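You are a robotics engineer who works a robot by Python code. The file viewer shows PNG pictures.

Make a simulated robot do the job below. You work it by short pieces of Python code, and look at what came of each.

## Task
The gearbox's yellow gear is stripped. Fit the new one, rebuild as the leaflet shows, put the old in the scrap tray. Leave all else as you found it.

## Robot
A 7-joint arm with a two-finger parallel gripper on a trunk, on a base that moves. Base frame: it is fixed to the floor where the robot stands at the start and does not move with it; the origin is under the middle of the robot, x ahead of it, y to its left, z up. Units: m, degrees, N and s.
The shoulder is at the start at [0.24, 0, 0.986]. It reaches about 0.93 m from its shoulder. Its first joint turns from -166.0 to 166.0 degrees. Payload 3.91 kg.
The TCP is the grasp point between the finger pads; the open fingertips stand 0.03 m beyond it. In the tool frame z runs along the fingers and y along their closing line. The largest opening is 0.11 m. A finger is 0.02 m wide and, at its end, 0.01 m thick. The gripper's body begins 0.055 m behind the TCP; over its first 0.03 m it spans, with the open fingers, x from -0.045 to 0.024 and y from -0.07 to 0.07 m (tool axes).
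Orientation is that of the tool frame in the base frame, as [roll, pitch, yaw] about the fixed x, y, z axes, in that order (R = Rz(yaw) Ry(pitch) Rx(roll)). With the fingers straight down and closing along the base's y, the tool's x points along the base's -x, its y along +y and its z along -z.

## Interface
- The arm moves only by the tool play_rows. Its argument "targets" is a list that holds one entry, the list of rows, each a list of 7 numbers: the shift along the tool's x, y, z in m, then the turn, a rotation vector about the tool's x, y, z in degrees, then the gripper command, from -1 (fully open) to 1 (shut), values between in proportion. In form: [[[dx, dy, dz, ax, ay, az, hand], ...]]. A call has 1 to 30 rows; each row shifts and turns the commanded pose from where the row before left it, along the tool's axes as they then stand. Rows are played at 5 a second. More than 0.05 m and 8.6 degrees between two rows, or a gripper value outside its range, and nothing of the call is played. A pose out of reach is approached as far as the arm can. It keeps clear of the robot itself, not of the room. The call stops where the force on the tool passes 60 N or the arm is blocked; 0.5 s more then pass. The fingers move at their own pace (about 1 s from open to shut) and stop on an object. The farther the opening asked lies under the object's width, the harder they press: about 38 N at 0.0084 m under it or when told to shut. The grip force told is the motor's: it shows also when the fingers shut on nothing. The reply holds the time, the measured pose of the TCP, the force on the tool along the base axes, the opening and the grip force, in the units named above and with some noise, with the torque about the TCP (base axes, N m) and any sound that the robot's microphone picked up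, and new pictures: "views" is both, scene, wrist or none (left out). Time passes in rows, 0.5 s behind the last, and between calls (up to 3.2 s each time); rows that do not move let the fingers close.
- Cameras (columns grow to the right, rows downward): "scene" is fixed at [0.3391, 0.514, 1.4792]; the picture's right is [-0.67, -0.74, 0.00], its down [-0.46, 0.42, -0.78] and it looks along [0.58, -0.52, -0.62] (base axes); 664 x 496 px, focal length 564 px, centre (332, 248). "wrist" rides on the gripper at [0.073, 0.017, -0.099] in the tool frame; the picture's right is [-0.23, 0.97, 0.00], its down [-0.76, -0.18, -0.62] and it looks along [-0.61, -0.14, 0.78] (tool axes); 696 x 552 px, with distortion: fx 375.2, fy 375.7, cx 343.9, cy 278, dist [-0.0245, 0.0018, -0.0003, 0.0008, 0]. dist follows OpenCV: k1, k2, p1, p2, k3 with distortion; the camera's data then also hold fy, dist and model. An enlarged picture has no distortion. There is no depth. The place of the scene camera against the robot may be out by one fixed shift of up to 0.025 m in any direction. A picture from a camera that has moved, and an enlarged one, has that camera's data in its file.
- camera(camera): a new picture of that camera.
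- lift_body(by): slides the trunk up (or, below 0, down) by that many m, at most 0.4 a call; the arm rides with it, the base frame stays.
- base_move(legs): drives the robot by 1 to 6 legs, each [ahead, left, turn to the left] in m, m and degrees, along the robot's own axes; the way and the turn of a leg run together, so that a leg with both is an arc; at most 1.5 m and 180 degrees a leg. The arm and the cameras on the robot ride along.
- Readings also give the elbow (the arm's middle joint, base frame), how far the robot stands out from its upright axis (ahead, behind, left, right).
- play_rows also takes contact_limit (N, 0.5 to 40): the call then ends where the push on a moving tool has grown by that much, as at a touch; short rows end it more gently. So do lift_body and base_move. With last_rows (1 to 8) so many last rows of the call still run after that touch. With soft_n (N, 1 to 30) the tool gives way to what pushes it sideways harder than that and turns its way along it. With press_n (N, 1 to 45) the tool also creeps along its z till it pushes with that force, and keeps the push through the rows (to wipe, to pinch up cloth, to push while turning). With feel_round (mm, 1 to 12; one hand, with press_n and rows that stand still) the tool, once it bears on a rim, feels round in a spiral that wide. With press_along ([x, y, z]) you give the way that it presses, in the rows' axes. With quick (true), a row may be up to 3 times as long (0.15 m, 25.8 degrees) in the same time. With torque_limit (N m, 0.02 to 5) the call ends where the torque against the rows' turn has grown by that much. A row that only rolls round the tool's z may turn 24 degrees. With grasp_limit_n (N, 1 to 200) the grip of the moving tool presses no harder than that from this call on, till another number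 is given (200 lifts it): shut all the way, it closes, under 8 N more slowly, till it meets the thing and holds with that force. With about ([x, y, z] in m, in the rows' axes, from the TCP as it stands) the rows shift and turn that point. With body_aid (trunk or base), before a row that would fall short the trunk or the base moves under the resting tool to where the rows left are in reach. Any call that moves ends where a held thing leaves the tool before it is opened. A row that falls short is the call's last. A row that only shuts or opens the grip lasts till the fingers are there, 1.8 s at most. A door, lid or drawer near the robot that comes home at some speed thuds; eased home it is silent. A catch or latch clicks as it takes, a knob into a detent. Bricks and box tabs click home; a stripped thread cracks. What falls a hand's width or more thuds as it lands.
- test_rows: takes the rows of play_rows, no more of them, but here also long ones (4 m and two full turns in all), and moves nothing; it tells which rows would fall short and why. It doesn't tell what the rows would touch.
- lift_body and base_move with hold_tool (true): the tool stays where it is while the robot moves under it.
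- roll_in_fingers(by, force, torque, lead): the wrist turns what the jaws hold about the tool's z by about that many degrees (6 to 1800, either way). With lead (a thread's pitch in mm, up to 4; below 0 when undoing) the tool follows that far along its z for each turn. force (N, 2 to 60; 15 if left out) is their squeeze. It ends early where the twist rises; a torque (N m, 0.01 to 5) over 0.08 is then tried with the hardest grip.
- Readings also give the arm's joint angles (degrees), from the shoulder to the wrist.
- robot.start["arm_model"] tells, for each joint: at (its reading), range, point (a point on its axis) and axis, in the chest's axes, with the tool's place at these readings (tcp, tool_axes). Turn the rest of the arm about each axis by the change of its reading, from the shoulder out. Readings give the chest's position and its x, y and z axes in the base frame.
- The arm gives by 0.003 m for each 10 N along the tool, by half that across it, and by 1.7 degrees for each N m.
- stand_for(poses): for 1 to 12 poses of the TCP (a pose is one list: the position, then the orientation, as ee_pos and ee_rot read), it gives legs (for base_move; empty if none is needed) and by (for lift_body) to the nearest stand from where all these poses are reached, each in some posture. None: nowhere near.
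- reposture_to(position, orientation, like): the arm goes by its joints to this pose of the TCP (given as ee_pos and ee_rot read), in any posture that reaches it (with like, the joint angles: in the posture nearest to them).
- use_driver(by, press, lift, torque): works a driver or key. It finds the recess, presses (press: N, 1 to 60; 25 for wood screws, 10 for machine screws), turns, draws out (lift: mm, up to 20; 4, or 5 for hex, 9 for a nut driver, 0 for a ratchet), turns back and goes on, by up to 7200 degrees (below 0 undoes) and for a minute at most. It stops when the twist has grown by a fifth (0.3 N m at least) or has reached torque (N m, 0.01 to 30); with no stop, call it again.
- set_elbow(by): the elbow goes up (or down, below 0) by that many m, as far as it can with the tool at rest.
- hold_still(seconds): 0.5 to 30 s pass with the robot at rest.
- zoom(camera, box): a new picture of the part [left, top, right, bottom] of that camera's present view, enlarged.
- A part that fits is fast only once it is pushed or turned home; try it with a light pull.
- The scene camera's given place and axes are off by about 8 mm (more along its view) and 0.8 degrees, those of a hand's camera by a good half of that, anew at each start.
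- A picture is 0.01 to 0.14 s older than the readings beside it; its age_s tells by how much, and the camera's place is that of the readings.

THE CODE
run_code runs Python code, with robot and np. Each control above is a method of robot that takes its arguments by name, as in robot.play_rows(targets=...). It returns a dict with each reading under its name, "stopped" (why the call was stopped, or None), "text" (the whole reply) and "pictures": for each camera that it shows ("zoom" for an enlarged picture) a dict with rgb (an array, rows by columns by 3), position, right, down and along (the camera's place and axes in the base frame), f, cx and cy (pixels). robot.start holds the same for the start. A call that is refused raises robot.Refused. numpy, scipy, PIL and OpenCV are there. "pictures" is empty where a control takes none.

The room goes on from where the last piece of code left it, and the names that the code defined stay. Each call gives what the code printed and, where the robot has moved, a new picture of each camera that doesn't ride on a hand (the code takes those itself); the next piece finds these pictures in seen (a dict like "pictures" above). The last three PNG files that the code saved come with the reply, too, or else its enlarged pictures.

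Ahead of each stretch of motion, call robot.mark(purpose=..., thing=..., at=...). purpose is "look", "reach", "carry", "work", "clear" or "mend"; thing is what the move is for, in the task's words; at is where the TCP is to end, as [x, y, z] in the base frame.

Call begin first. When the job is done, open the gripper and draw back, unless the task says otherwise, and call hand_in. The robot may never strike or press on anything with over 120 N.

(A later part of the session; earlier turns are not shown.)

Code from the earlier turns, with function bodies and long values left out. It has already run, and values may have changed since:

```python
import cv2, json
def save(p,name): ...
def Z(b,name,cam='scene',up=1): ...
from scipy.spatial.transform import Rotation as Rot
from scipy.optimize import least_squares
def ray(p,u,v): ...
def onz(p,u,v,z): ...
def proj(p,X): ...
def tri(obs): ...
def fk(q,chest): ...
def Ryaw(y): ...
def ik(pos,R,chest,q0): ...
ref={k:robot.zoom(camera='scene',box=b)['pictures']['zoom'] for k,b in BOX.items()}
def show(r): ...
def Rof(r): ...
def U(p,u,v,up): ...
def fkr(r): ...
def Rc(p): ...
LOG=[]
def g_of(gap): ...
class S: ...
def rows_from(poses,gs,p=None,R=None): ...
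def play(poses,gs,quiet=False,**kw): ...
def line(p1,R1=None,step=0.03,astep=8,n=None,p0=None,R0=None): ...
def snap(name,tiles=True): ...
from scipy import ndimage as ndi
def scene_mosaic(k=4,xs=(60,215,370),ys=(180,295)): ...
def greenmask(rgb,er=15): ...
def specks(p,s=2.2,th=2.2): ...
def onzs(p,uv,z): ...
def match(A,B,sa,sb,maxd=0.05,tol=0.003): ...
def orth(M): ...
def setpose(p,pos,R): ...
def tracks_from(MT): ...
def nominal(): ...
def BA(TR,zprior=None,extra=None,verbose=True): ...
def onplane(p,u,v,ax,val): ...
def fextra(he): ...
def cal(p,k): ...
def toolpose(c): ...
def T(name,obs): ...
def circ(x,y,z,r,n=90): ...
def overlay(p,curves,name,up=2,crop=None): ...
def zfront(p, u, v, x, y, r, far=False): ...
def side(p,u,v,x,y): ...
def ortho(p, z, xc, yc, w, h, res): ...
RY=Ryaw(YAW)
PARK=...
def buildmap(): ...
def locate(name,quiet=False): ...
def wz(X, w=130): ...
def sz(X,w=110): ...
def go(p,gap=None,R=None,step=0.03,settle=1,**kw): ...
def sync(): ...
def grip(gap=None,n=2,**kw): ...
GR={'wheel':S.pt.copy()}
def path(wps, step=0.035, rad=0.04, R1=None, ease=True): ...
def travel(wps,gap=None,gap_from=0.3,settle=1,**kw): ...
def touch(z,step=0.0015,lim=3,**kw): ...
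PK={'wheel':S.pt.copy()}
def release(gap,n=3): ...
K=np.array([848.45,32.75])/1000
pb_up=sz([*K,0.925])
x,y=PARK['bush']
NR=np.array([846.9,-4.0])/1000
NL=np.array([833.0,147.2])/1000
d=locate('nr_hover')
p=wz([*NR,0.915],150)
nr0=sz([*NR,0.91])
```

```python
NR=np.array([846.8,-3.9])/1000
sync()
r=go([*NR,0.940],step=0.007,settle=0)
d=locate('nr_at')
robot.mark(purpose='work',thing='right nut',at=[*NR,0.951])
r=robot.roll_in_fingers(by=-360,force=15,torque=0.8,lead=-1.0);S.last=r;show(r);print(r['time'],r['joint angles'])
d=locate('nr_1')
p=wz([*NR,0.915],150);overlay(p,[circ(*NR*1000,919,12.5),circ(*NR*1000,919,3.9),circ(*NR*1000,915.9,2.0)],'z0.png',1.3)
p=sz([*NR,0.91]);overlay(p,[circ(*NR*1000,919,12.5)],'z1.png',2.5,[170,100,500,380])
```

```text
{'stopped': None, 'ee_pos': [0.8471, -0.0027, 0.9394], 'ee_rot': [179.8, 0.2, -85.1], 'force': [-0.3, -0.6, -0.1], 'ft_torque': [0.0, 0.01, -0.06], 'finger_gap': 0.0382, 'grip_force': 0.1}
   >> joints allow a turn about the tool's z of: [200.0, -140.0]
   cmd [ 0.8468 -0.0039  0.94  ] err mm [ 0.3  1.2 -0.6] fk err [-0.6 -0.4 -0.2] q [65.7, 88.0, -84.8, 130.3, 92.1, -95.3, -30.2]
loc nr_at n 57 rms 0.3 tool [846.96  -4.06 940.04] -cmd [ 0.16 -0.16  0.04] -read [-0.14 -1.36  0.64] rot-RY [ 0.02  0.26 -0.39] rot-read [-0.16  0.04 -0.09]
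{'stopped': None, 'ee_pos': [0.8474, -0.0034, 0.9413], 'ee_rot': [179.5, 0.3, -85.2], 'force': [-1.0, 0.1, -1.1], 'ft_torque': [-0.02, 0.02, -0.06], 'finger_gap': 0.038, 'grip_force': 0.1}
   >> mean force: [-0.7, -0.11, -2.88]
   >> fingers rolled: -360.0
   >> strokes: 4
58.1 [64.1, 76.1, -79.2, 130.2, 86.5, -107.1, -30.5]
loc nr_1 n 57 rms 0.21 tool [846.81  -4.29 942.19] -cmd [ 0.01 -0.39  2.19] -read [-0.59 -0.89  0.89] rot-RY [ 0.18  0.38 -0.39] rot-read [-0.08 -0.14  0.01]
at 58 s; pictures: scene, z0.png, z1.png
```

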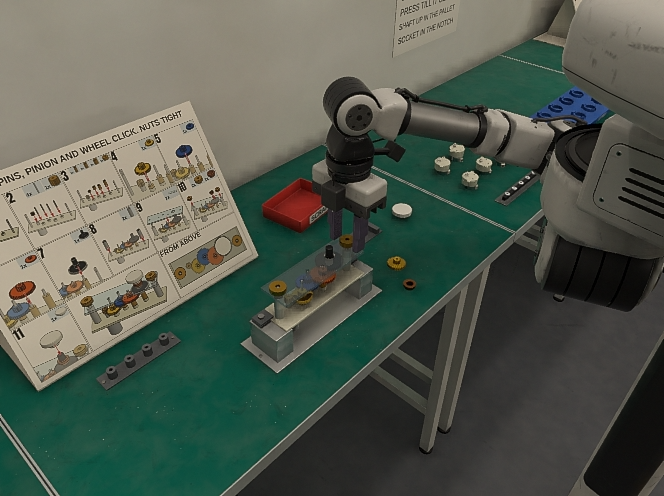

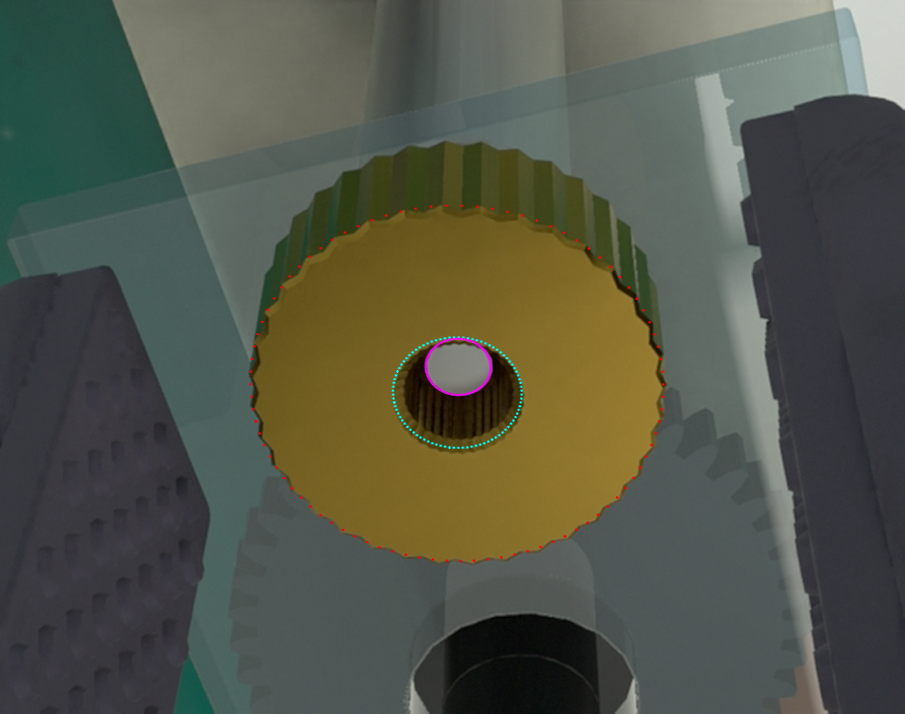

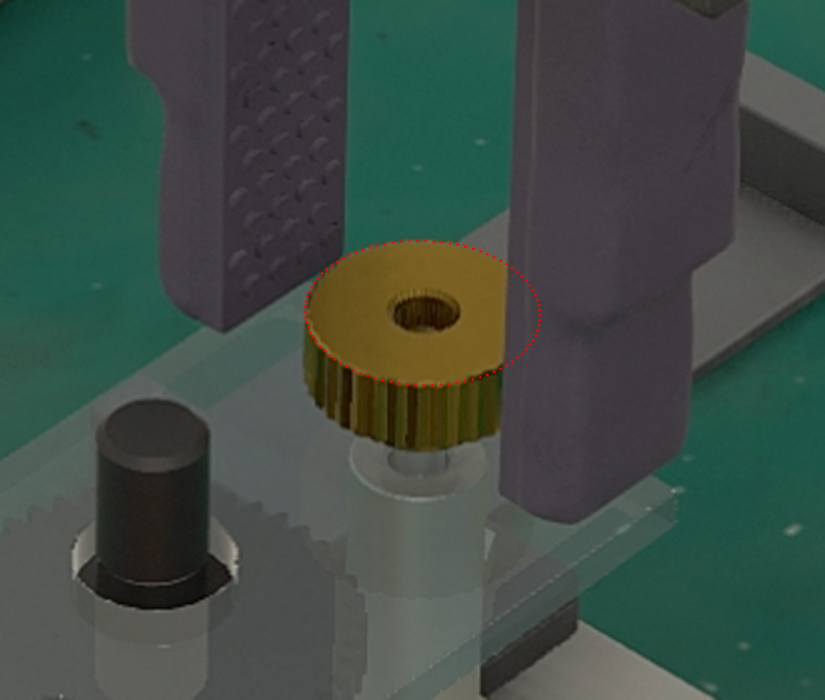

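```python
def nut_top(p,xy,z0):
    # height of a nut from its far rim in a scene zoom
    a=p['rgb'].astype(np.float32);m=a[...,0]-a[...,2]
    o=p['position'][:2]-xy;ang=np.arctan2(-o[1],-o[0])+np.radians(np.linspace(-35,45,60));best=[]
    zs=np.arange(z0-4,z0+4,0.05)
    for z in zs:
        f=lambda rr:ndi.map_coordinates(m,proj(p,np.c_[xy[0]+rr*np.cos(ang),xy[1]+rr*np.sin(ang),np.full(60,z/1000)])[:,::-1].T,order=1).mean()
        best.append(f(0.0120)-f(0.0126))
    return round(zs[np.argmax(best)],2),round(float(max(best)),1)
print(nut_top(nr0,NR,918),nut_top(p,NR,918),nut_top(cal(ref['L'],'s'),NL,918))
r=robot.roll_in_fingers(by=-1800,force=15,lead=-1.0);S.last=r;show(r);print(r['time'],r['joint angles'],r['elbow'])
d=locate('nr_2')
p=sz([*NR,0.91]);overlay(p,[],'z1.png',2.5,[170,50,500,380]);print(nut_top(p,NR,923))
```

```text
(np.float64(918.15), 42.7) (np.float64(919.15), 43.2) (np.float64(918.0), 50.5)
{'stopped': 'it has come off its thread and is still held', 'ee_pos': [0.8452, -0.0023, 0.9492], 'ee_rot': [180.0, 0.7, 35.3], 'force': [0.3, 0.0, -0.3], 'ft_torque': [0.02, 0.0, -0.01], 'finger_gap': 0.0244, 'grip_force': 13.0}
   >> fingers rolled: -1200.0
   >> strokes: 8
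   >> stopped: it has come off its thread and is still held
106.3 [63.9, 79.5, -79.4, 130.1, 89.0, -105.4, -150.0] [0.6702, -0.3039, 1.0636]
loc nr_2 n 51 rms 0.26 tool [847.23  -3.43 949.74] -cmd [0.43 0.47 9.74] -read [ 2.03 -1.13  0.54] rot-RY [  0.28   0.77 119.98] rot-read [-0.04 -0.05 -0.12]
(np.float64(926.95), 0.1)
at 106 s; pictures: scene, z1.png
```

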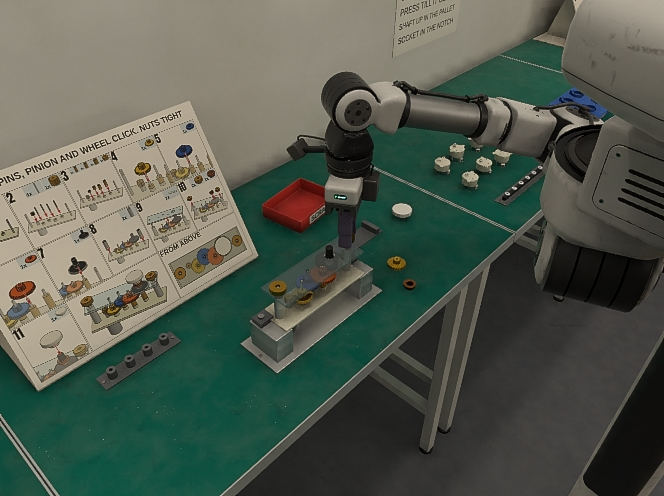

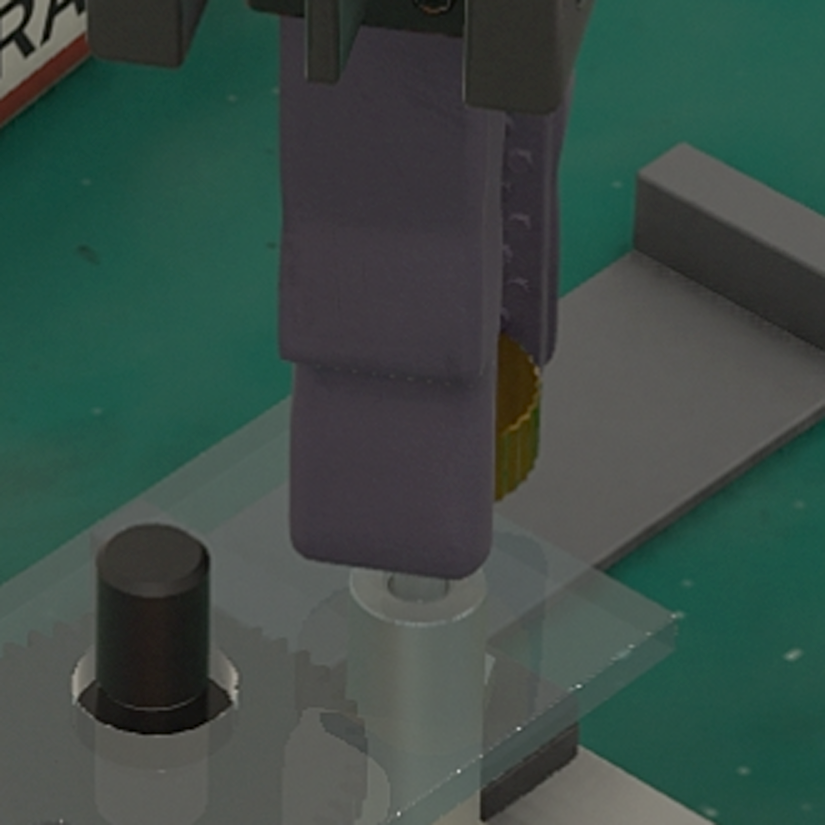

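```python
def fitcirc(p,c0,r,angs,chan,sign=1,fitz=True,span=0.8,it=3,R=None):
    # fit the centre of a level circle of known radius (mm) to picture edges
    a=p['rgb'].astype(np.float32);m=cv2.GaussianBlur(chan(a),(0,0),1.0);c=np.array(c0,float);R=np.eye(3) if R is None else R
    ds=np.linspace(-span,span,41);dirs=np.c_[np.cos(angs),np.sin(angs),0*angs]@R.T
    for _ in range(it):
        E=[]
        for dd in dirs:
            uv=proj(p,(c+np.outer(r+ds,dd))/1000);g=-sign*np.gradient(ndi.map_coordinates(m,uv[:,::-1].T,order=1));E.append(uv[g.argmax()])
        E=np.array(E)
        def f(x):
            z=x[2] if fitz else c[2];return np.r_[np.linalg.norm(onzs(p,E,z/1000)[:,:2]*1000-x[:2],axis=1)-r,(x[2]-c0[2])*0.01]
        s=least_squares(f,c,loss='soft_l1',f_scale=0.08);c=s.x
    return c,np.median(np.abs(s.fun))
p=wz([*NR,0.926],150);nr_held=p
overlay(p,[circ(*S.pt[:2]*1000,926,12.5)],'z0.png',1.2)
sync();x,y=PARK['nutR']
robot.mark(purpose='carry',thing='right nut',at=[x,y,0.835])
r=go([*S.p[:2],0.965],R=S.R,step=0.005,settle=0,contact_limit=8)
if not r['stopped']:
    r=travel([[*S.p[:2],0.985],[0.81,-0.10,0.985],[x,y,0.96]],rad=0.04,step=0.013,settle=0) if False else None
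    ps=path([[*S.p[:2],0.985],[x,y,0.975],[x,y,0.845]],step=0.016,rad=0.05)
    rv=Rot.from_matrix(S.R.T@RY).as_rotvec();ps=[(pp,S.R@Rot.from_rotvec(rv*min(1,(i+1)/15)).as_matrix()) for i,(pp,_) in enumerate(ps)]
    print(len(ps),ps[14][0])
    r=play(ps,[S.g]*len(ps))
    d=locate('nr_park0');save(d['full'],'w.png')
```

```text
{'stopped': None, 'ee_pos': [0.8449, -0.0031, 0.966], 'ee_rot': [180.0, 0.8, 35.2], 'force': [0.8, -0.8, -0.2], 'ft_torque': [0.04, -0.02, -0.02], 'finger_gap': 0.038, 'grip_force': 0.0}
   >> joints allow a turn about the tool's z of: [330.0, -20.0]
   cmd [ 0.8472 -0.0034  0.965 ] err mm [-2.331   0.3287  1.    ] fk err [-0.7  0.1 -1.4] q [64.8, 89.0, -80.5, 129.7, 95.7, -98.6, -150.0]
20 [ 0.787 -0.143  0.906]
{'stopped': None, 'ee_pos': [0.7861, -0.1434, 0.8448], 'ee_rot': [-179.9, -0.1, -84.8], 'force': [0.9, -0.1, -0.3], 'ft_torque': [-0.01, -0.01, -0.02], 'finger_gap': 0.038, 'grip_force': 0.1}
   >> joints allow a turn about the tool's z of: [230.0, -120.0]
   cmd [ 0.787 -0.143  0.845] err mm [-0.9 -0.4 -0.2] fk err [-1.6 -0.7 -0.5] q [93.5, 83.1, -99.2, 134.7, 78.5, -88.4, -53.2]
loc nr_park0 n 25 rms 0.25 tool [ 786.3  -143.8   845.81] -cmd [-0.7  -0.8   0.81] -read [ 0.2  -0.4   1.01] rot-RY [-0.08 -0.17 -0.04] rot-read [ 0.01 -0.06 -0.04]
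at 112 s; pictures: scene, z0.png, w.png
```

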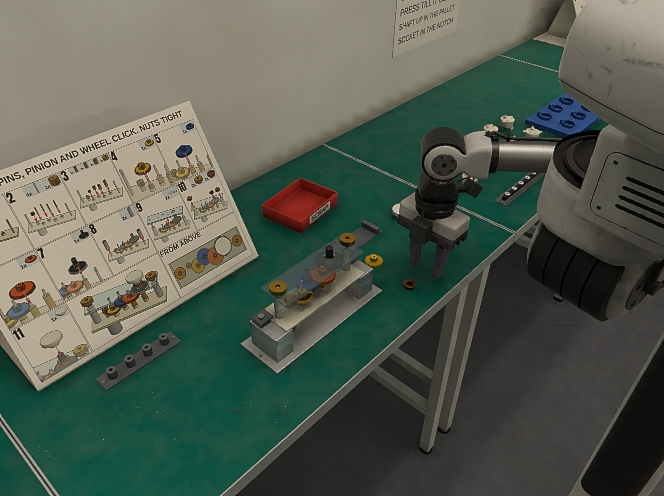

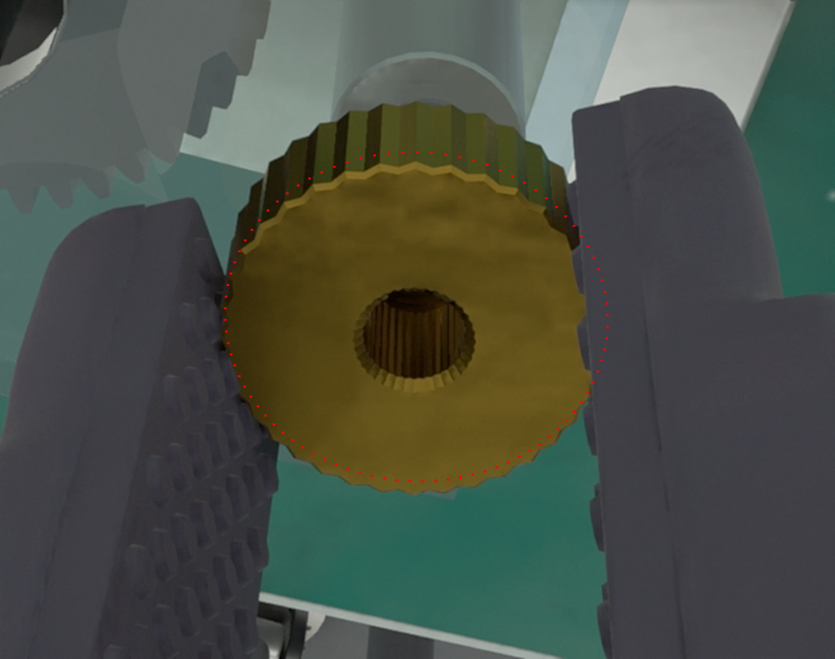

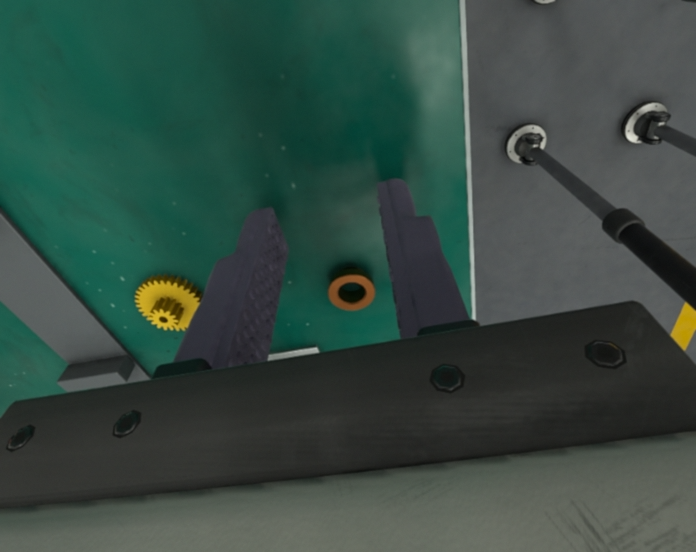

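```python
p=sz([*NR,0.91]);overlay(p,[circ(841.4,-127.6,803.8,17)],'z1.png',1.5);print(nut_top(p,NR,923));nr_loose=p
p2=wz([0.86,-0.11,0.805],260);overlay(p2,[circ(841.4,-127.6,803.8,17)],'z0.png',1.3)
print(LOG[-1][2]['text'])
```

```text
(np.float64(922.15), 50.2)
time: 112.0
ee_pos: [0.7861, -0.1434, 0.8448]
ee_rot: [-179.9, -0.1, -84.8]
force: [0.9, -0.1, -0.3]
ft_torque: [-0.01, -0.01, -0.02]
finger_gap: 0.038
grip_force: 0.1
joint angles: [93.5, 83.1, -99.2, 134.7, 78.5, -88.4, -53.2]
elbow: [0.497, -0.3553, 1.0673]
joints allow a turn about the tool's z of: [230.0, -120.0]
trunk travel left (down, up): [-0.632, 0.05]
robot x, y, heading: [0.2405, 0.0021, 0.1]
stands out: [0.602, 0.34, 0.34, 0.43]
chest position: [0.3811, -0.0003, 1.1156]
chest axes: [[1.0, 0.0018, 0.0], [-0.0018, 1.0, 0.0], [0.0, 0.0, 1.0]]
at 112 s; pictures: z1.png, z0.png
```

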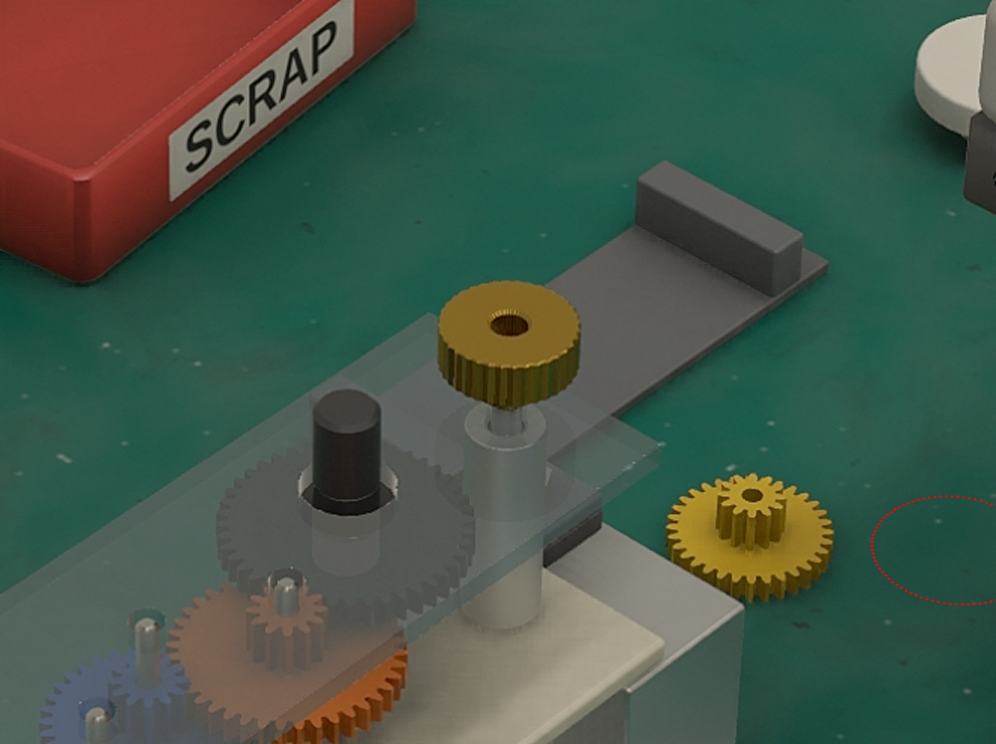

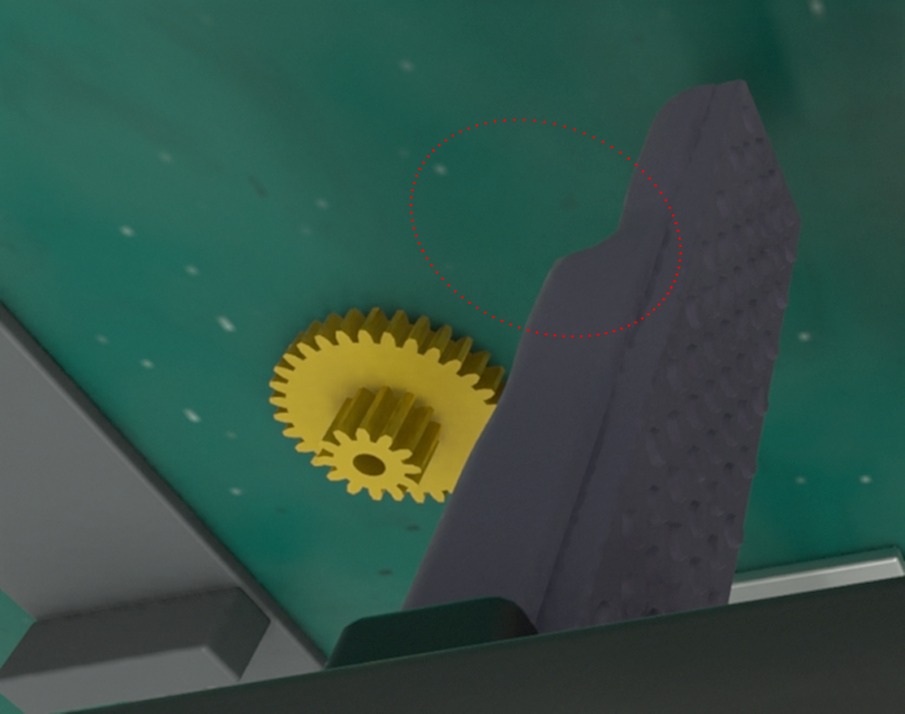

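```python
T('newgear',[U(p,751,495,1.5),U(p2,368,463,1.3)])
sync()
robot.mark(purpose='mend',thing='right nut',at=[*NR,0.9442])
r=travel([[*S.p[:2],0.97],[0.83,-0.04,0.985],[*NR,0.98],[*NR,0.958]],rad=0.04,settle=2,step=0.03)
d=locate('nr_hover2');sync()
r=go([*NR,0.9442],step=0.007,settle=1)
r=grip(n=1,grasp_limit_n=18)
d=locate('nr_grip2')
p=wz([*NR,0.92],150);overlay(p,[circ(*NR*1000,922.15,12.5)],'z0.png',1.0)
```

```text
newgear [ 874.2 -100.5  813.3] [0.67 0.67]
{'stopped': None, 'ee_pos': [0.8463, -0.0033, 0.957], 'ee_rot': [179.9, 0.1, -84.8], 'force': [-0.8, -0.1, -0.1], 'ft_torque': [0.01, 0.03, -0.01], 'finger_gap': 0.038, 'grip_force': 0.0}
   >> mean force: [0.48, 0.15, 0.09]
   >> joints allow a turn about the tool's z of: [210.0, -140.0]
   cmd [ 0.8468 -0.0039  0.958 ] err mm [-0.5  0.6 -1. ] fk err [-0.7 -0.3 -1.3] q [66.0, 94.1, -83.9, 129.9, 97.3, -92.1, -30.9]
loc nr_hover2 n 60 rms 0.25 tool [847.11  -3.78 957.65] -cmd [ 0.31  0.12 -0.35] -read [ 0.81 -0.48  0.65] rot-RY [ 0.02  0.24 -0.02] rot-read [-0.07  0.13 -0.02]
{'stopped': None, 'ee_pos': [0.847, -0.0034, 0.9443], 'ee_rot': [179.9, 0.1, -84.8], 'force': [0.8, -0.7, 0.1], 'ft_torque': [0.02, 0.0, -0.01], 'finger_gap': 0.038, 'grip_force': 0.0}
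   >> joints allow a turn about the tool's z of: [210.0, -140.0]
   cmd [ 0.8468 -0.0039  0.9442] err mm [0.2 0.5 0.1] fk err [-0.3  0.7 -0.1] q [65.9, 93.1, -85.6, 130.1, 95.5, -91.3, -30.7]
{'stopped': None, 'ee_pos': [0.8467, -0.0037, 0.9449], 'ee_rot': [179.8, 0.1, -84.7], 'force': [0.5, -0.5, -0.5], 'ft_torque': [0.01, -0.03, 0.01], 'finger_gap': 0.0241, 'grip_force': 19.1}
   >> mean force: [-0.14, 0.27, 0.06]
   >> joints allow a turn about the tool's z of: [210.0, -140.0]
   cmd [ 0.8468 -0.0039  0.9442] err mm [-0.1  0.2  0.7] fk err [-1.1  0.  -0.2] q [66.0, 93.1, -85.6, 130.2, 95.5, -91.4, -30.8]
loc nr_grip2 n 62 rms 0.33 tool [846.54  -3.73 944.66] -cmd [-0.26  0.17  0.46] -read [-0.16 -0.03 -0.24] rot-RY [0.05 0.25 0.02] rot-read [-0.03  0.04 -0.08]
at 118 s; pictures: scene, z0.png
```

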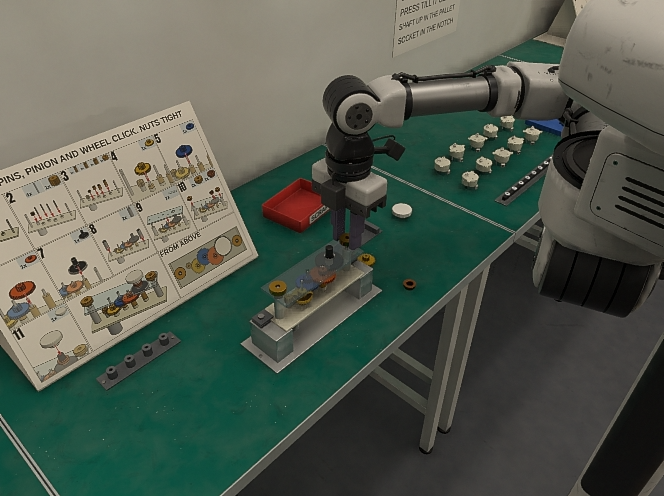

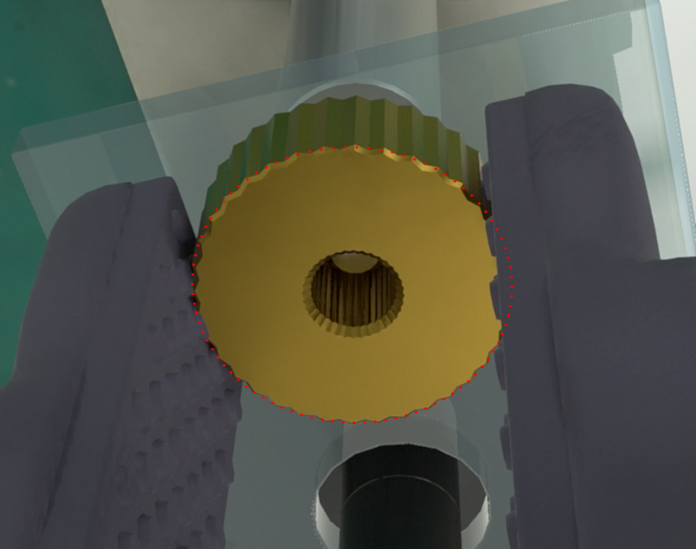

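```python
GR['nutR']=S.pt.copy();sync();x,y=PARK['nutR']
robot.mark(purpose='carry',thing='right nut',at=[x,y,0.835])
r=go([*NR,0.964],step=0.005,settle=0,contact_limit=6)
d=locate('nr_up')
p=sz([0.85,-0.03,0.89]);overlay(p,[],'z1.png',1.5)
```

```text
{'stopped': "stopped in row 2: the force on the tool changed by as much as was asked; the commanded pose now lies on the row's line, as far along as the tool got", 'ee_pos': [0.8469, -0.0024, 0.9459], 'ee_rot': [179.8, 0.1, -84.7], 'force': [-0.1, 0.2, 2.0], 'ft_torque': [-0.02, 0.04, -0.01], 'finger_gap': 0.0239, 'grip_force': 18.3}
   >> joints allow a turn about the tool's z of: [210.0, -140.0]
   >> stopped in row 2: the force on the tool changed by as much as was asked; the commanded pose now lies on the row's line, as far along as the tool got
   cmd [ 0.8468 -0.0039  0.964 ] err mm [  0.1   1.5 -18.1] fk err [ -1.4  -0.  -18.8] q [66.0, 93.0, -85.4, 130.2, 95.6, -91.6, -30.8]
loc nr_up n 60 rms 0.24 tool [846.58  -3.68 946.03] -cmd [ -0.22   0.22 -17.97] -read [-0.32 -1.28  0.13] rot-RY [0.02 0.29 0.03] rot-read [-0.06  0.09 -0.07]
at 118 s; pictures: scene, z1.png
```

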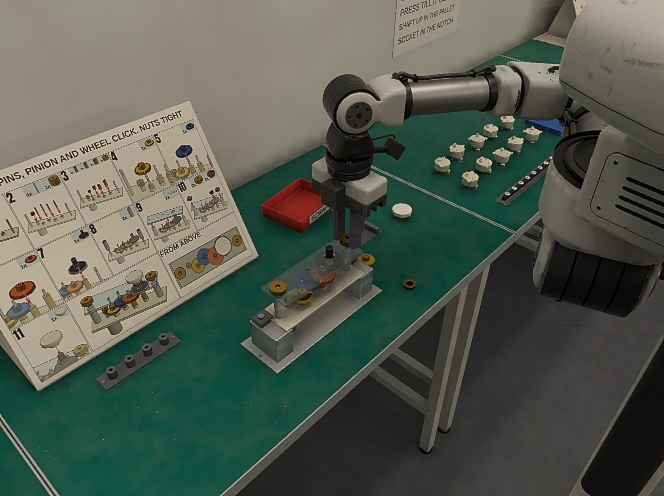

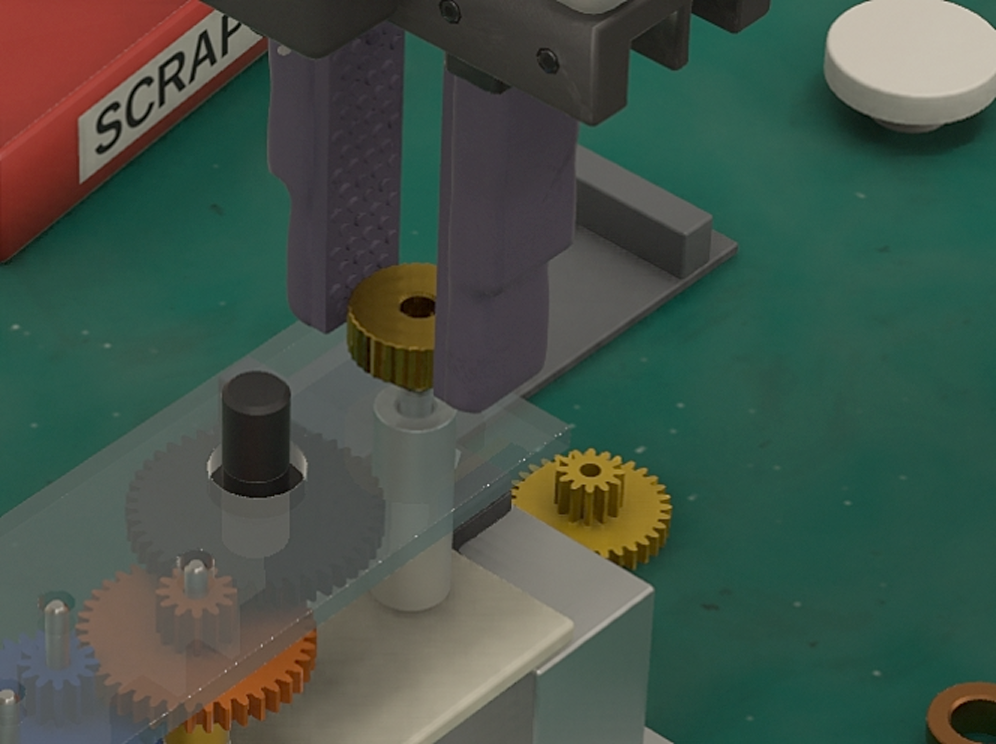

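```python
print('new gear',onz(*U(p,590,470,1.5),0.8128))
def roll(**kw):
    r=robot.roll_in_fingers(**kw);S.last=r;show(r);print(r['time'],r['joint angles'],r['elbow'])
    S.g=1.0 if r['grip_force']>3 else g_of(r['finger_gap'])
    return r
robot.mark(purpose='mend',thing='right nut',at=[*NR,0.95])
r=roll(by=-100,force=15,lead=-1.0)
d=locate('nr_3');print(S.g)
p=sz([*NR,0.91]);overlay(p,[],'z1.png',2,[170,50,500,380]);print(nut_top(p,NR,923))
```

```text
new gear [ 0.8847 -0.0913  0.8128]
{'stopped': None, 'ee_pos': [0.8458, -0.0035, 0.9459], 'ee_rot': [180.0, 0.1, 15.3], 'force': [-0.1, -0.8, 0.1], 'ft_torque': [0.03, -0.01, -0.04], 'finger_gap': 0.0377, 'grip_force': 0.1}
   >> mean force: [0.29, -0.68, 0.81]
   >> fingers rolled: -100.0
   >> strokes: 2
123.3 [64.1, 79.1, -78.4, 130.3, 89.1, -105.9, -130.2] [0.6706, -0.3049, 1.0519]
loc nr_3 n 34 rms 0.3 tool [847.16  -4.15 946.35] -cmd [  0.36  -0.25 -17.65] -read [ 1.36 -0.65  0.45] rot-RY [  0.09  -0.02 100.07] rot-read [ 0.09 -0.05 -0.03]
0.3145454545454546
(np.float64(922.2), 14.0)
at 123 s; pictures: scene, z1.png
```

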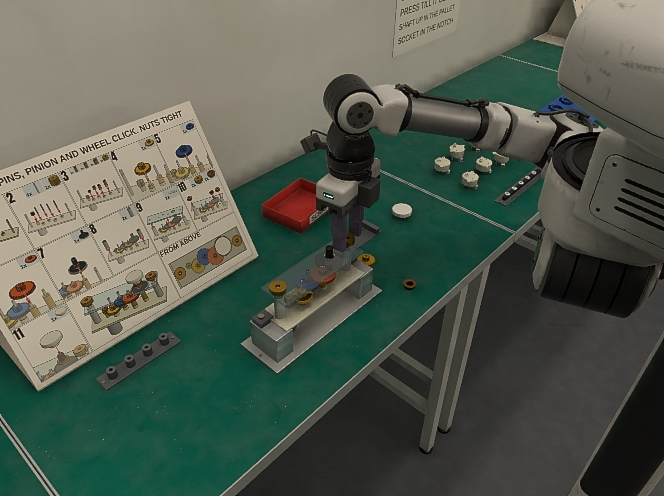

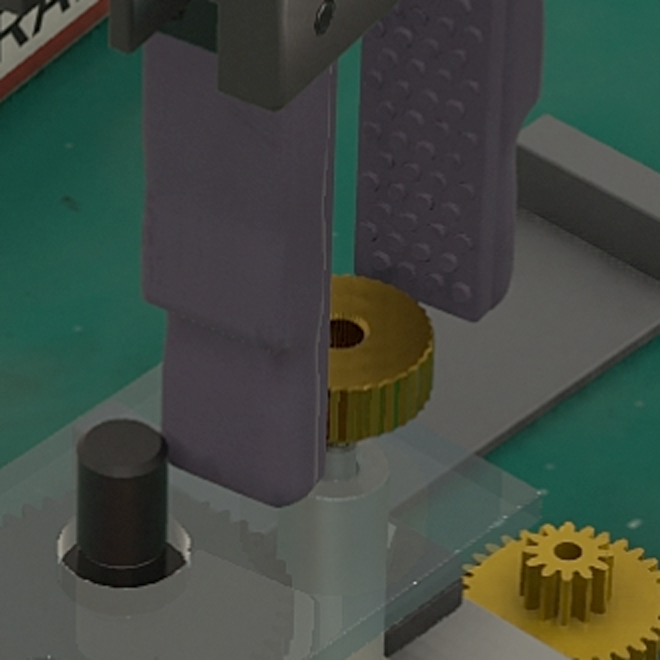

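```python
r=roll(by=-540,force=15,lead=-1.0)
d=locate('nr_4');print(S.g)
p=sz([*NR,0.91]);overlay(p,[],'z1.png',2,[170,50,500,380]);print(nut_top(p,NR,925))
```

```text
{'stopped': 'it has come off its thread and is still held', 'ee_pos': [0.8468, -0.0034, 0.9515], 'ee_rot': [180.0, 0.4, 35.0], 'force': [-0.1, -0.2, -0.2], 'ft_torque': [0.01, -0.03, 0.0], 'finger_gap': 0.024, 'grip_force': 14.3}
   >> fingers rolled: -381.0
   >> strokes: 4
   >> stopped: it has come off its thread and is still held
146.8 [63.6, 79.8, -77.6, 130.0, 90.2, -106.3, -149.7] [0.671, -0.3044, 1.0564]
loc nr_4 n 45 rms 0.28 tool [847.57  -3.64 951.66] -cmd [  0.77   0.26 -12.34] -read [ 0.77 -0.24  0.16] rot-RY [  0.11   0.33 119.8 ] rot-read [ 0.04 -0.11  0.  ]
1.0
(np.float64(927.8), 0.1)
at 147 s; pictures: scene, z1.png
```

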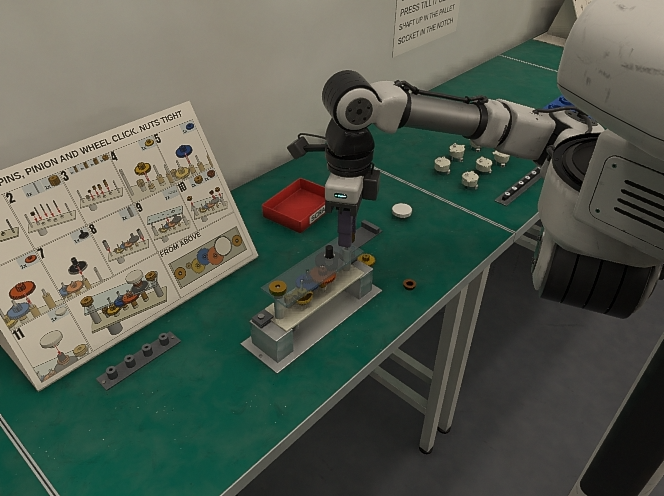

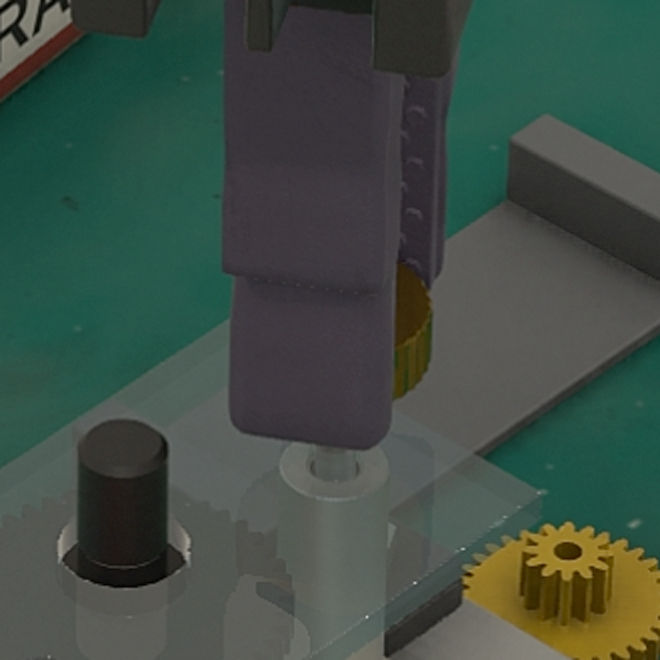

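```python
def carry_nut(name,thing):
    sync();x,y=PARK[name];S.g=1.0
    robot.mark(purpose='carry',thing=thing,at=[x,y,0.836])
    r=go([*S.p[:2],0.966],R=S.R,step=0.005,settle=0,contact_limit=8,grasp_limit_n=18)
    if r['stopped'] or not 0.02<r['finger_gap']<0.027: return r
    ps=path([[*S.p[:2],0.99],[x,y,0.985],[x,y,0.92]],step=0.016,rad=0.05)
    ps+=line([x,y,0.86],RY,n=3,p0=ps[-1][0],R0=RY)+[(np.array([x,y,0.848]),RY)]
    r=play(ps,[1.0]*len(ps))
    if r['stopped']: return r
    return touch(0.831)
r=carry_nut('nutR','right nut')
d=locate('nr_park');save(d['full'],'w.png')
```

```text
{'stopped': None, 'ee_pos': [0.847, -0.0025, 0.9649], 'ee_rot': [180.0, 0.4, 35.0], 'force': [-0.3, 0.3, 0.6], 'ft_torque': [-0.03, 0.01, 0.0], 'finger_gap': 0.024, 'grip_force': 18.9}
   >> joints allow a turn about the tool's z of: [330.0, -20.0]
   cmd [ 0.8476 -0.0036  0.966 ] err mm [-0.5695  1.1361 -1.1   ] fk err [-0.7 -0.   0.3] q [64.3, 86.2, -78.3, 129.6, 94.7, -101.7, -149.6]
{'stopped': None, 'ee_pos': [0.7858, -0.1428, 0.8477], 'ee_rot': [179.9, 0.1, -84.7], 'force': [-0.9, -0.9, -0.4], 'ft_torque': [0.0, -0.02, -0.01], 'finger_gap': 0.024, 'grip_force': 18.2}
   >> joints allow a turn about the tool's z of: [230.0, -120.0]
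   cmd [ 0.787 -0.143  0.848] err mm [-1.2  0.2 -0.3] fk err [-0.7 -0.8 -0.2] q [93.1, 85.7, -99.4, 134.7, 80.4, -86.4, -52.9]
{'stopped': "stopped in row 11: the force on the tool changed by as much as was asked; the commanded pose now lies on the row's line, as far along as the tool got", 'ee_pos': [0.7858, -0.1417, 0.8368], 'ee_rot': [179.9, 0.0, -84.7], 'force': [0.3, 0.4, 0.3], 'ft_torque': [0.0, 0.0, 0.0], 'finger_gap': 0.024, 'grip_force': 18.6}
   >> joints allow a turn about the tool's z of: [230.0, -120.0]
   >> stopped in row 11: the force on the tool changed by as much as was asked; the commanded pose now lies on the row's line, as far along as the tool got
   cmd [ 0.787 -0.143  0.831] err mm [-1.2  1.3  5.8] fk err [-0.5 -0.7  5.9] q [93.0, 84.9, -101.0, 134.3, 78.7, -85.8, -53.0]
loc nr_park n 22 rms 0.24 tool [ 786.66 -143.32  837.33] -cmd [-0.34 -0.32  6.33] -read [ 0.86 -1.62  0.53] rot-RY [0.02 0.06 0.05] rot-read [ 0.03 -0.04 -0.05]
at 155 s; pictures: scene, w.png
```

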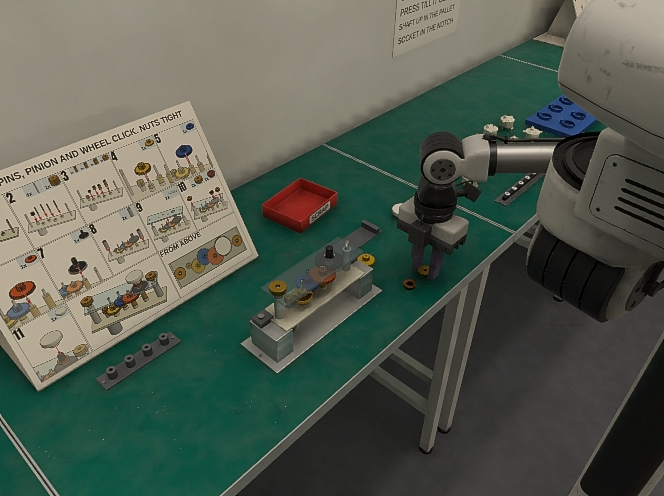

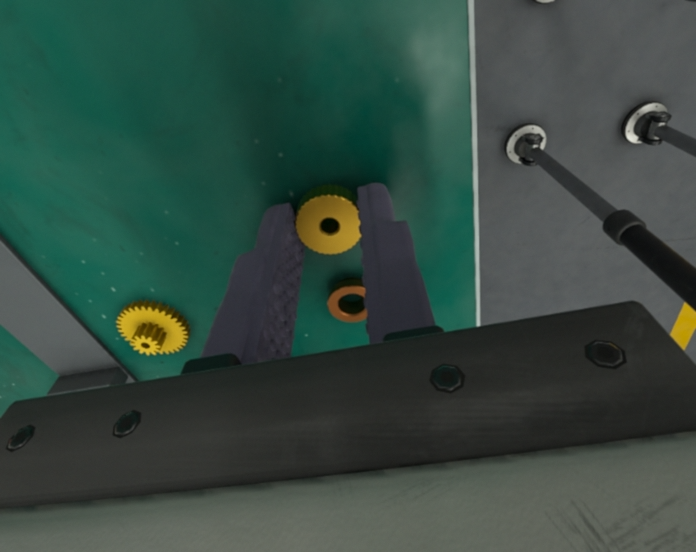

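```python
PK['nutR']=S.pt.copy();sync()
robot.mark(purpose='clear',thing='right nut',at=[*S.p[:2],0.88])
release(0.038,1)
robot.mark(purpose='reach',thing='left nut',at=[*NL,0.9395])
r=travel([[*S.p[:2],0.96],[0.81,-0.02,0.985],[*NL,0.985],[*NL,0.955]],rad=0.045,settle=2,grasp_limit_n=200)
d=locate('nl_hover')
p=wz([*NL,0.915],150)
YEL=lambda a:a[...,0]-a[...,2]
c,e=fitcirc(p,[*NL*1000,918.05],12.35,np.radians(np.linspace(15,170,50)),YEL,fitz=False);print(c,e)
overlay(p,[circ(*NL*1000,918.05,12.5),circ(*NL*1000,915.9,2.0)],'z0.png',1.0)
```

```text
{'stopped': None, 'ee_pos': [0.8325, 0.1474, 0.9529], 'ee_rot': [179.9, 0.0, -84.7], 'force': [-0.1, 0.0, -0.2], 'ft_torque': [-0.01, 0.02, 0.0], 'finger_gap': 0.038, 'grip_force': 0.1}
   >> mean force: [0.43, 0.28, -0.55]
   >> joints allow a turn about the tool's z of: [190.0, -160.0]
   cmd [0.833  0.1472 0.955 ] err mm [-0.5  0.2 -2.1] fk err [-0.2  0.2 -0.8] q [41.6, 99.5, -87.2, 127.2, 99.3, -86.4, -9.6]
loc nl_hover n 27 rms 0.28 tool [832.72 147.26 954.66] -cmd [-0.28  0.06 -0.34] -read [ 0.22 -0.14  1.76] rot-RY [-0.04  0.13  0.07] rot-read [-0.04  0.03 -0.03]
[832.9652 147.3102 918.05  ] 0.08047592494978772
at 159 s; pictures: scene, z0.png
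```

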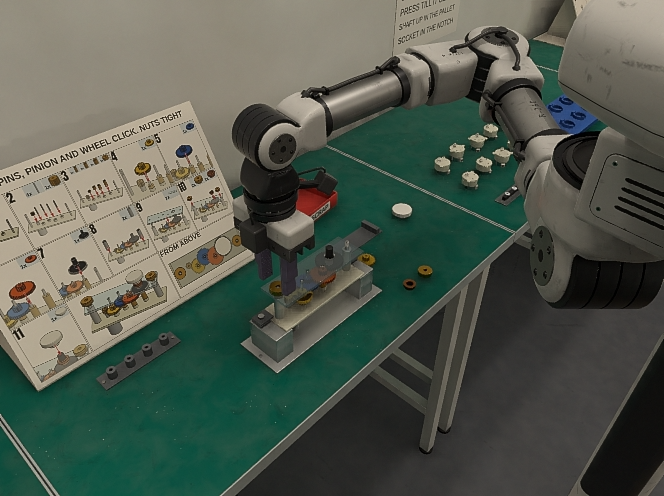

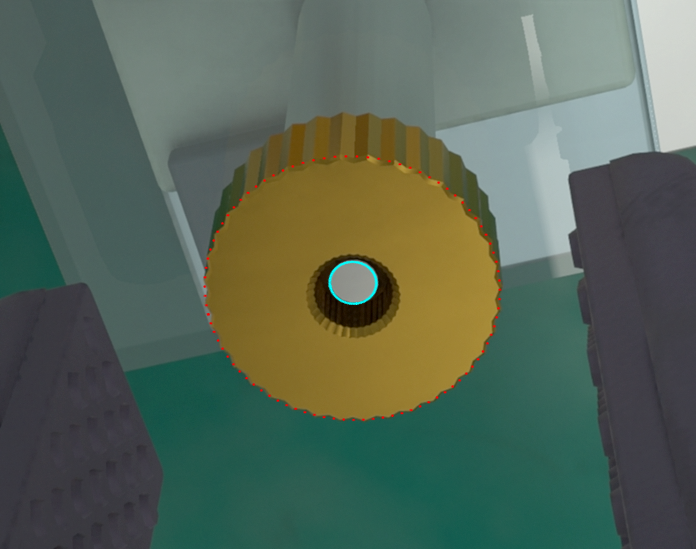

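```python
NL=np.array([833.0,147.25])/1000
sync()
r=go([*NL,0.9390],step=0.008,settle=0)
robot.mark(purpose='work',thing='left nut',at=[*NL,0.95])
r=roll(by=-1800,force=15,torque=0.8,lead=-1.0)
d=locate('nl_1')
p=sz([*NL,0.91]);overlay(p,[],'z1.png',2,[170,50,500,380]);print(nut_top(p,NL,923))
```

```text
{'stopped': None, 'ee_pos': [0.8336, 0.1481, 0.9382], 'ee_rot': [179.9, 0.0, -84.7], 'force': [-0.6, 0.6, 0.9], 'ft_torque': [-0.01, -0.01, 0.02], 'finger_gap': 0.038, 'grip_force': 0.0}
   >> joints allow a turn about the tool's z of: [180.0, -160.0]
   cmd [0.833  0.1472 0.939 ] err mm [ 0.6   0.85 -0.8 ] fk err [ 0.3 -0.1 -1.1] q [41.4, 98.2, -89.3, 127.4, 97.0, -85.5, -9.4]
{'stopped': 'it has come off its thread and is still held', 'ee_pos': [0.8333, 0.1479, 0.9473], 'ee_rot': [-179.7, 0.5, 55.7], 'force': [-0.2, 0.5, -0.6], 'ft_torque': [-0.01, 0.0, -0.02], 'finger_gap': 0.0241, 'grip_force': 14.0}
   >> fingers rolled: -1580.0
   >> strokes: 10
   >> stopped: it has come off its thread and is still held
222.8 [39.2, 81.0, -78.9, 127.0, 89.9, -104.5, -148.6] [0.7787, -0.1981, 1.0652]
loc nl_1 n 47 rms 0.34 tool [833.59 148.12 947.6 ] -cmd [0.59 0.87 8.6 ] -read [0.29 0.22 0.3 ] rot-RY [  0.41   0.49 140.45] rot-read [-0.   -0.11 -0.05]
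(np.float64(923.9), 0.3)
at 223 s; pictures: scene, z1.png
```

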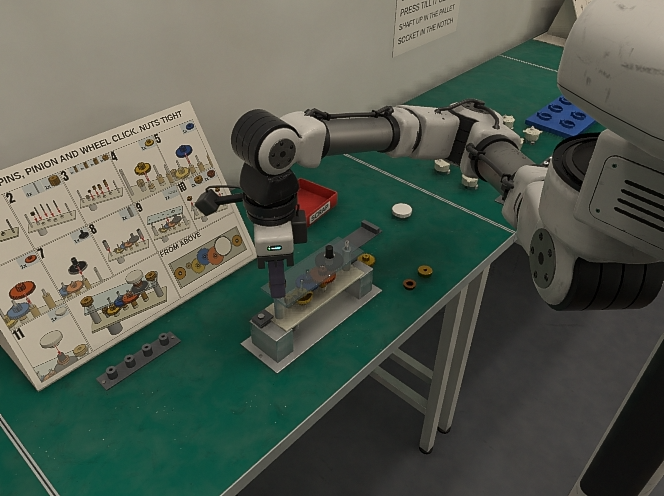

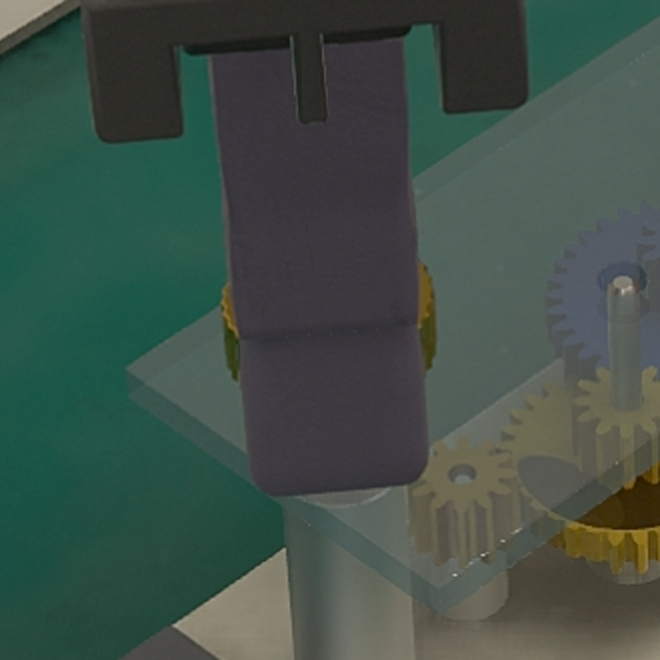

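```python
sync();x,y=PARK['nutL'];S.g=1.0
robot.mark(purpose='carry',thing='left nut',at=[x,y,0.836])
r=go([*S.p[:2],0.965],R=S.R,step=0.005,settle=0,contact_limit=8,grasp_limit_n=18)
assert not r['stopped'] and 0.02<r['finger_gap']<0.027
ps=path([[*S.p[:2],0.995],[x,y,0.985],[x,y,0.92]],step=0.022,rad=0.05)
ps+=line([x,y,0.86],RY,n=3,p0=ps[-1][0],R0=RY)+[(np.array([x,y,0.847]),RY)]
r=play(ps,[1.0]*len(ps))
assert not r['stopped']
r=touch(0.831)
d=locate('nl_park');save(d['full'],'w.png')
cov0=sz([0.84,0.075,0.9],130);overlay(cov0,[],'z1.png',1.7)
```

```text
{'stopped': None, 'ee_pos': [0.8328, 0.1486, 0.9653], 'ee_rot': [-179.7, 0.5, 55.7], 'force': [-0.1, 0.4, 0.9], 'ft_torque': [0.01, 0.02, -0.01], 'finger_gap': 0.024, 'grip_force': 18.5}
   >> joints allow a turn about the tool's z of: [330.0, -20.0]
   cmd [0.8336 0.1481 0.965 ] err mm [-0.7877  0.4768  0.3   ] fk err [-0.7  0.6  0.8] q [40.0, 89.1, -80.3, 126.5, 95.5, -98.6, -148.7]
{'stopped': None, 'ee_pos': [0.791, -0.1883, 0.8464], 'ee_rot': [179.8, 0.0, -84.4], 'force': [-0.1, 0.1, -0.9], 'ft_torque': [0.02, -0.02, -0.02], 'finger_gap': 0.024, 'grip_force': 19.2}
   >> joints allow a turn about the tool's z of: [240.0, -110.0]
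   cmd [ 0.791 -0.188  0.847] err mm [ 0.  -0.3 -0.6] fk err [-0.7 -0.1  0.6] q [96.8, 86.8, -98.4, 130.3, 82.1, -85.8, -61.4]
{'stopped': "stopped in row 11: the force on the tool changed by as much as was asked; the commanded pose now lies on the row's line, as far along as the tool got", 'ee_pos': [0.7899, -0.1884, 0.8326], 'ee_rot': [179.8, 0.0, -84.4], 'force': [-0.1, -0.1, 0.6], 'ft_torque': [0.01, 0.02, 0.01], 'finger_gap': 0.024, 'grip_force': 18.4}
   >> joints allow a turn about the tool's z of: [240.0, -110.0]
   >> stopped in row 11: the force on the tool changed by as much as was asked; the commanded pose now lies on the row's line, as far along as the tool got
   cmd [ 0.791 -0.188  0.831] err mm [-1.1 -0.4  1.6] fk err [-1.6 -0.7  1.2] q [96.8, 85.7, -100.5, 129.8, 80.0, -85.0, -61.6]
loc nl_park n 15 rms 0.48 tool [ 790.6  -188.94  832.67] -cmd [-0.4  -0.94  1.67] -read [ 0.7  -0.54  0.07] rot-RY [-0.11  0.11  0.3 ] rot-read [-0.09 -0.09 -0.1 ]
at 233 s; pictures: scene, w.png, z1.png
```

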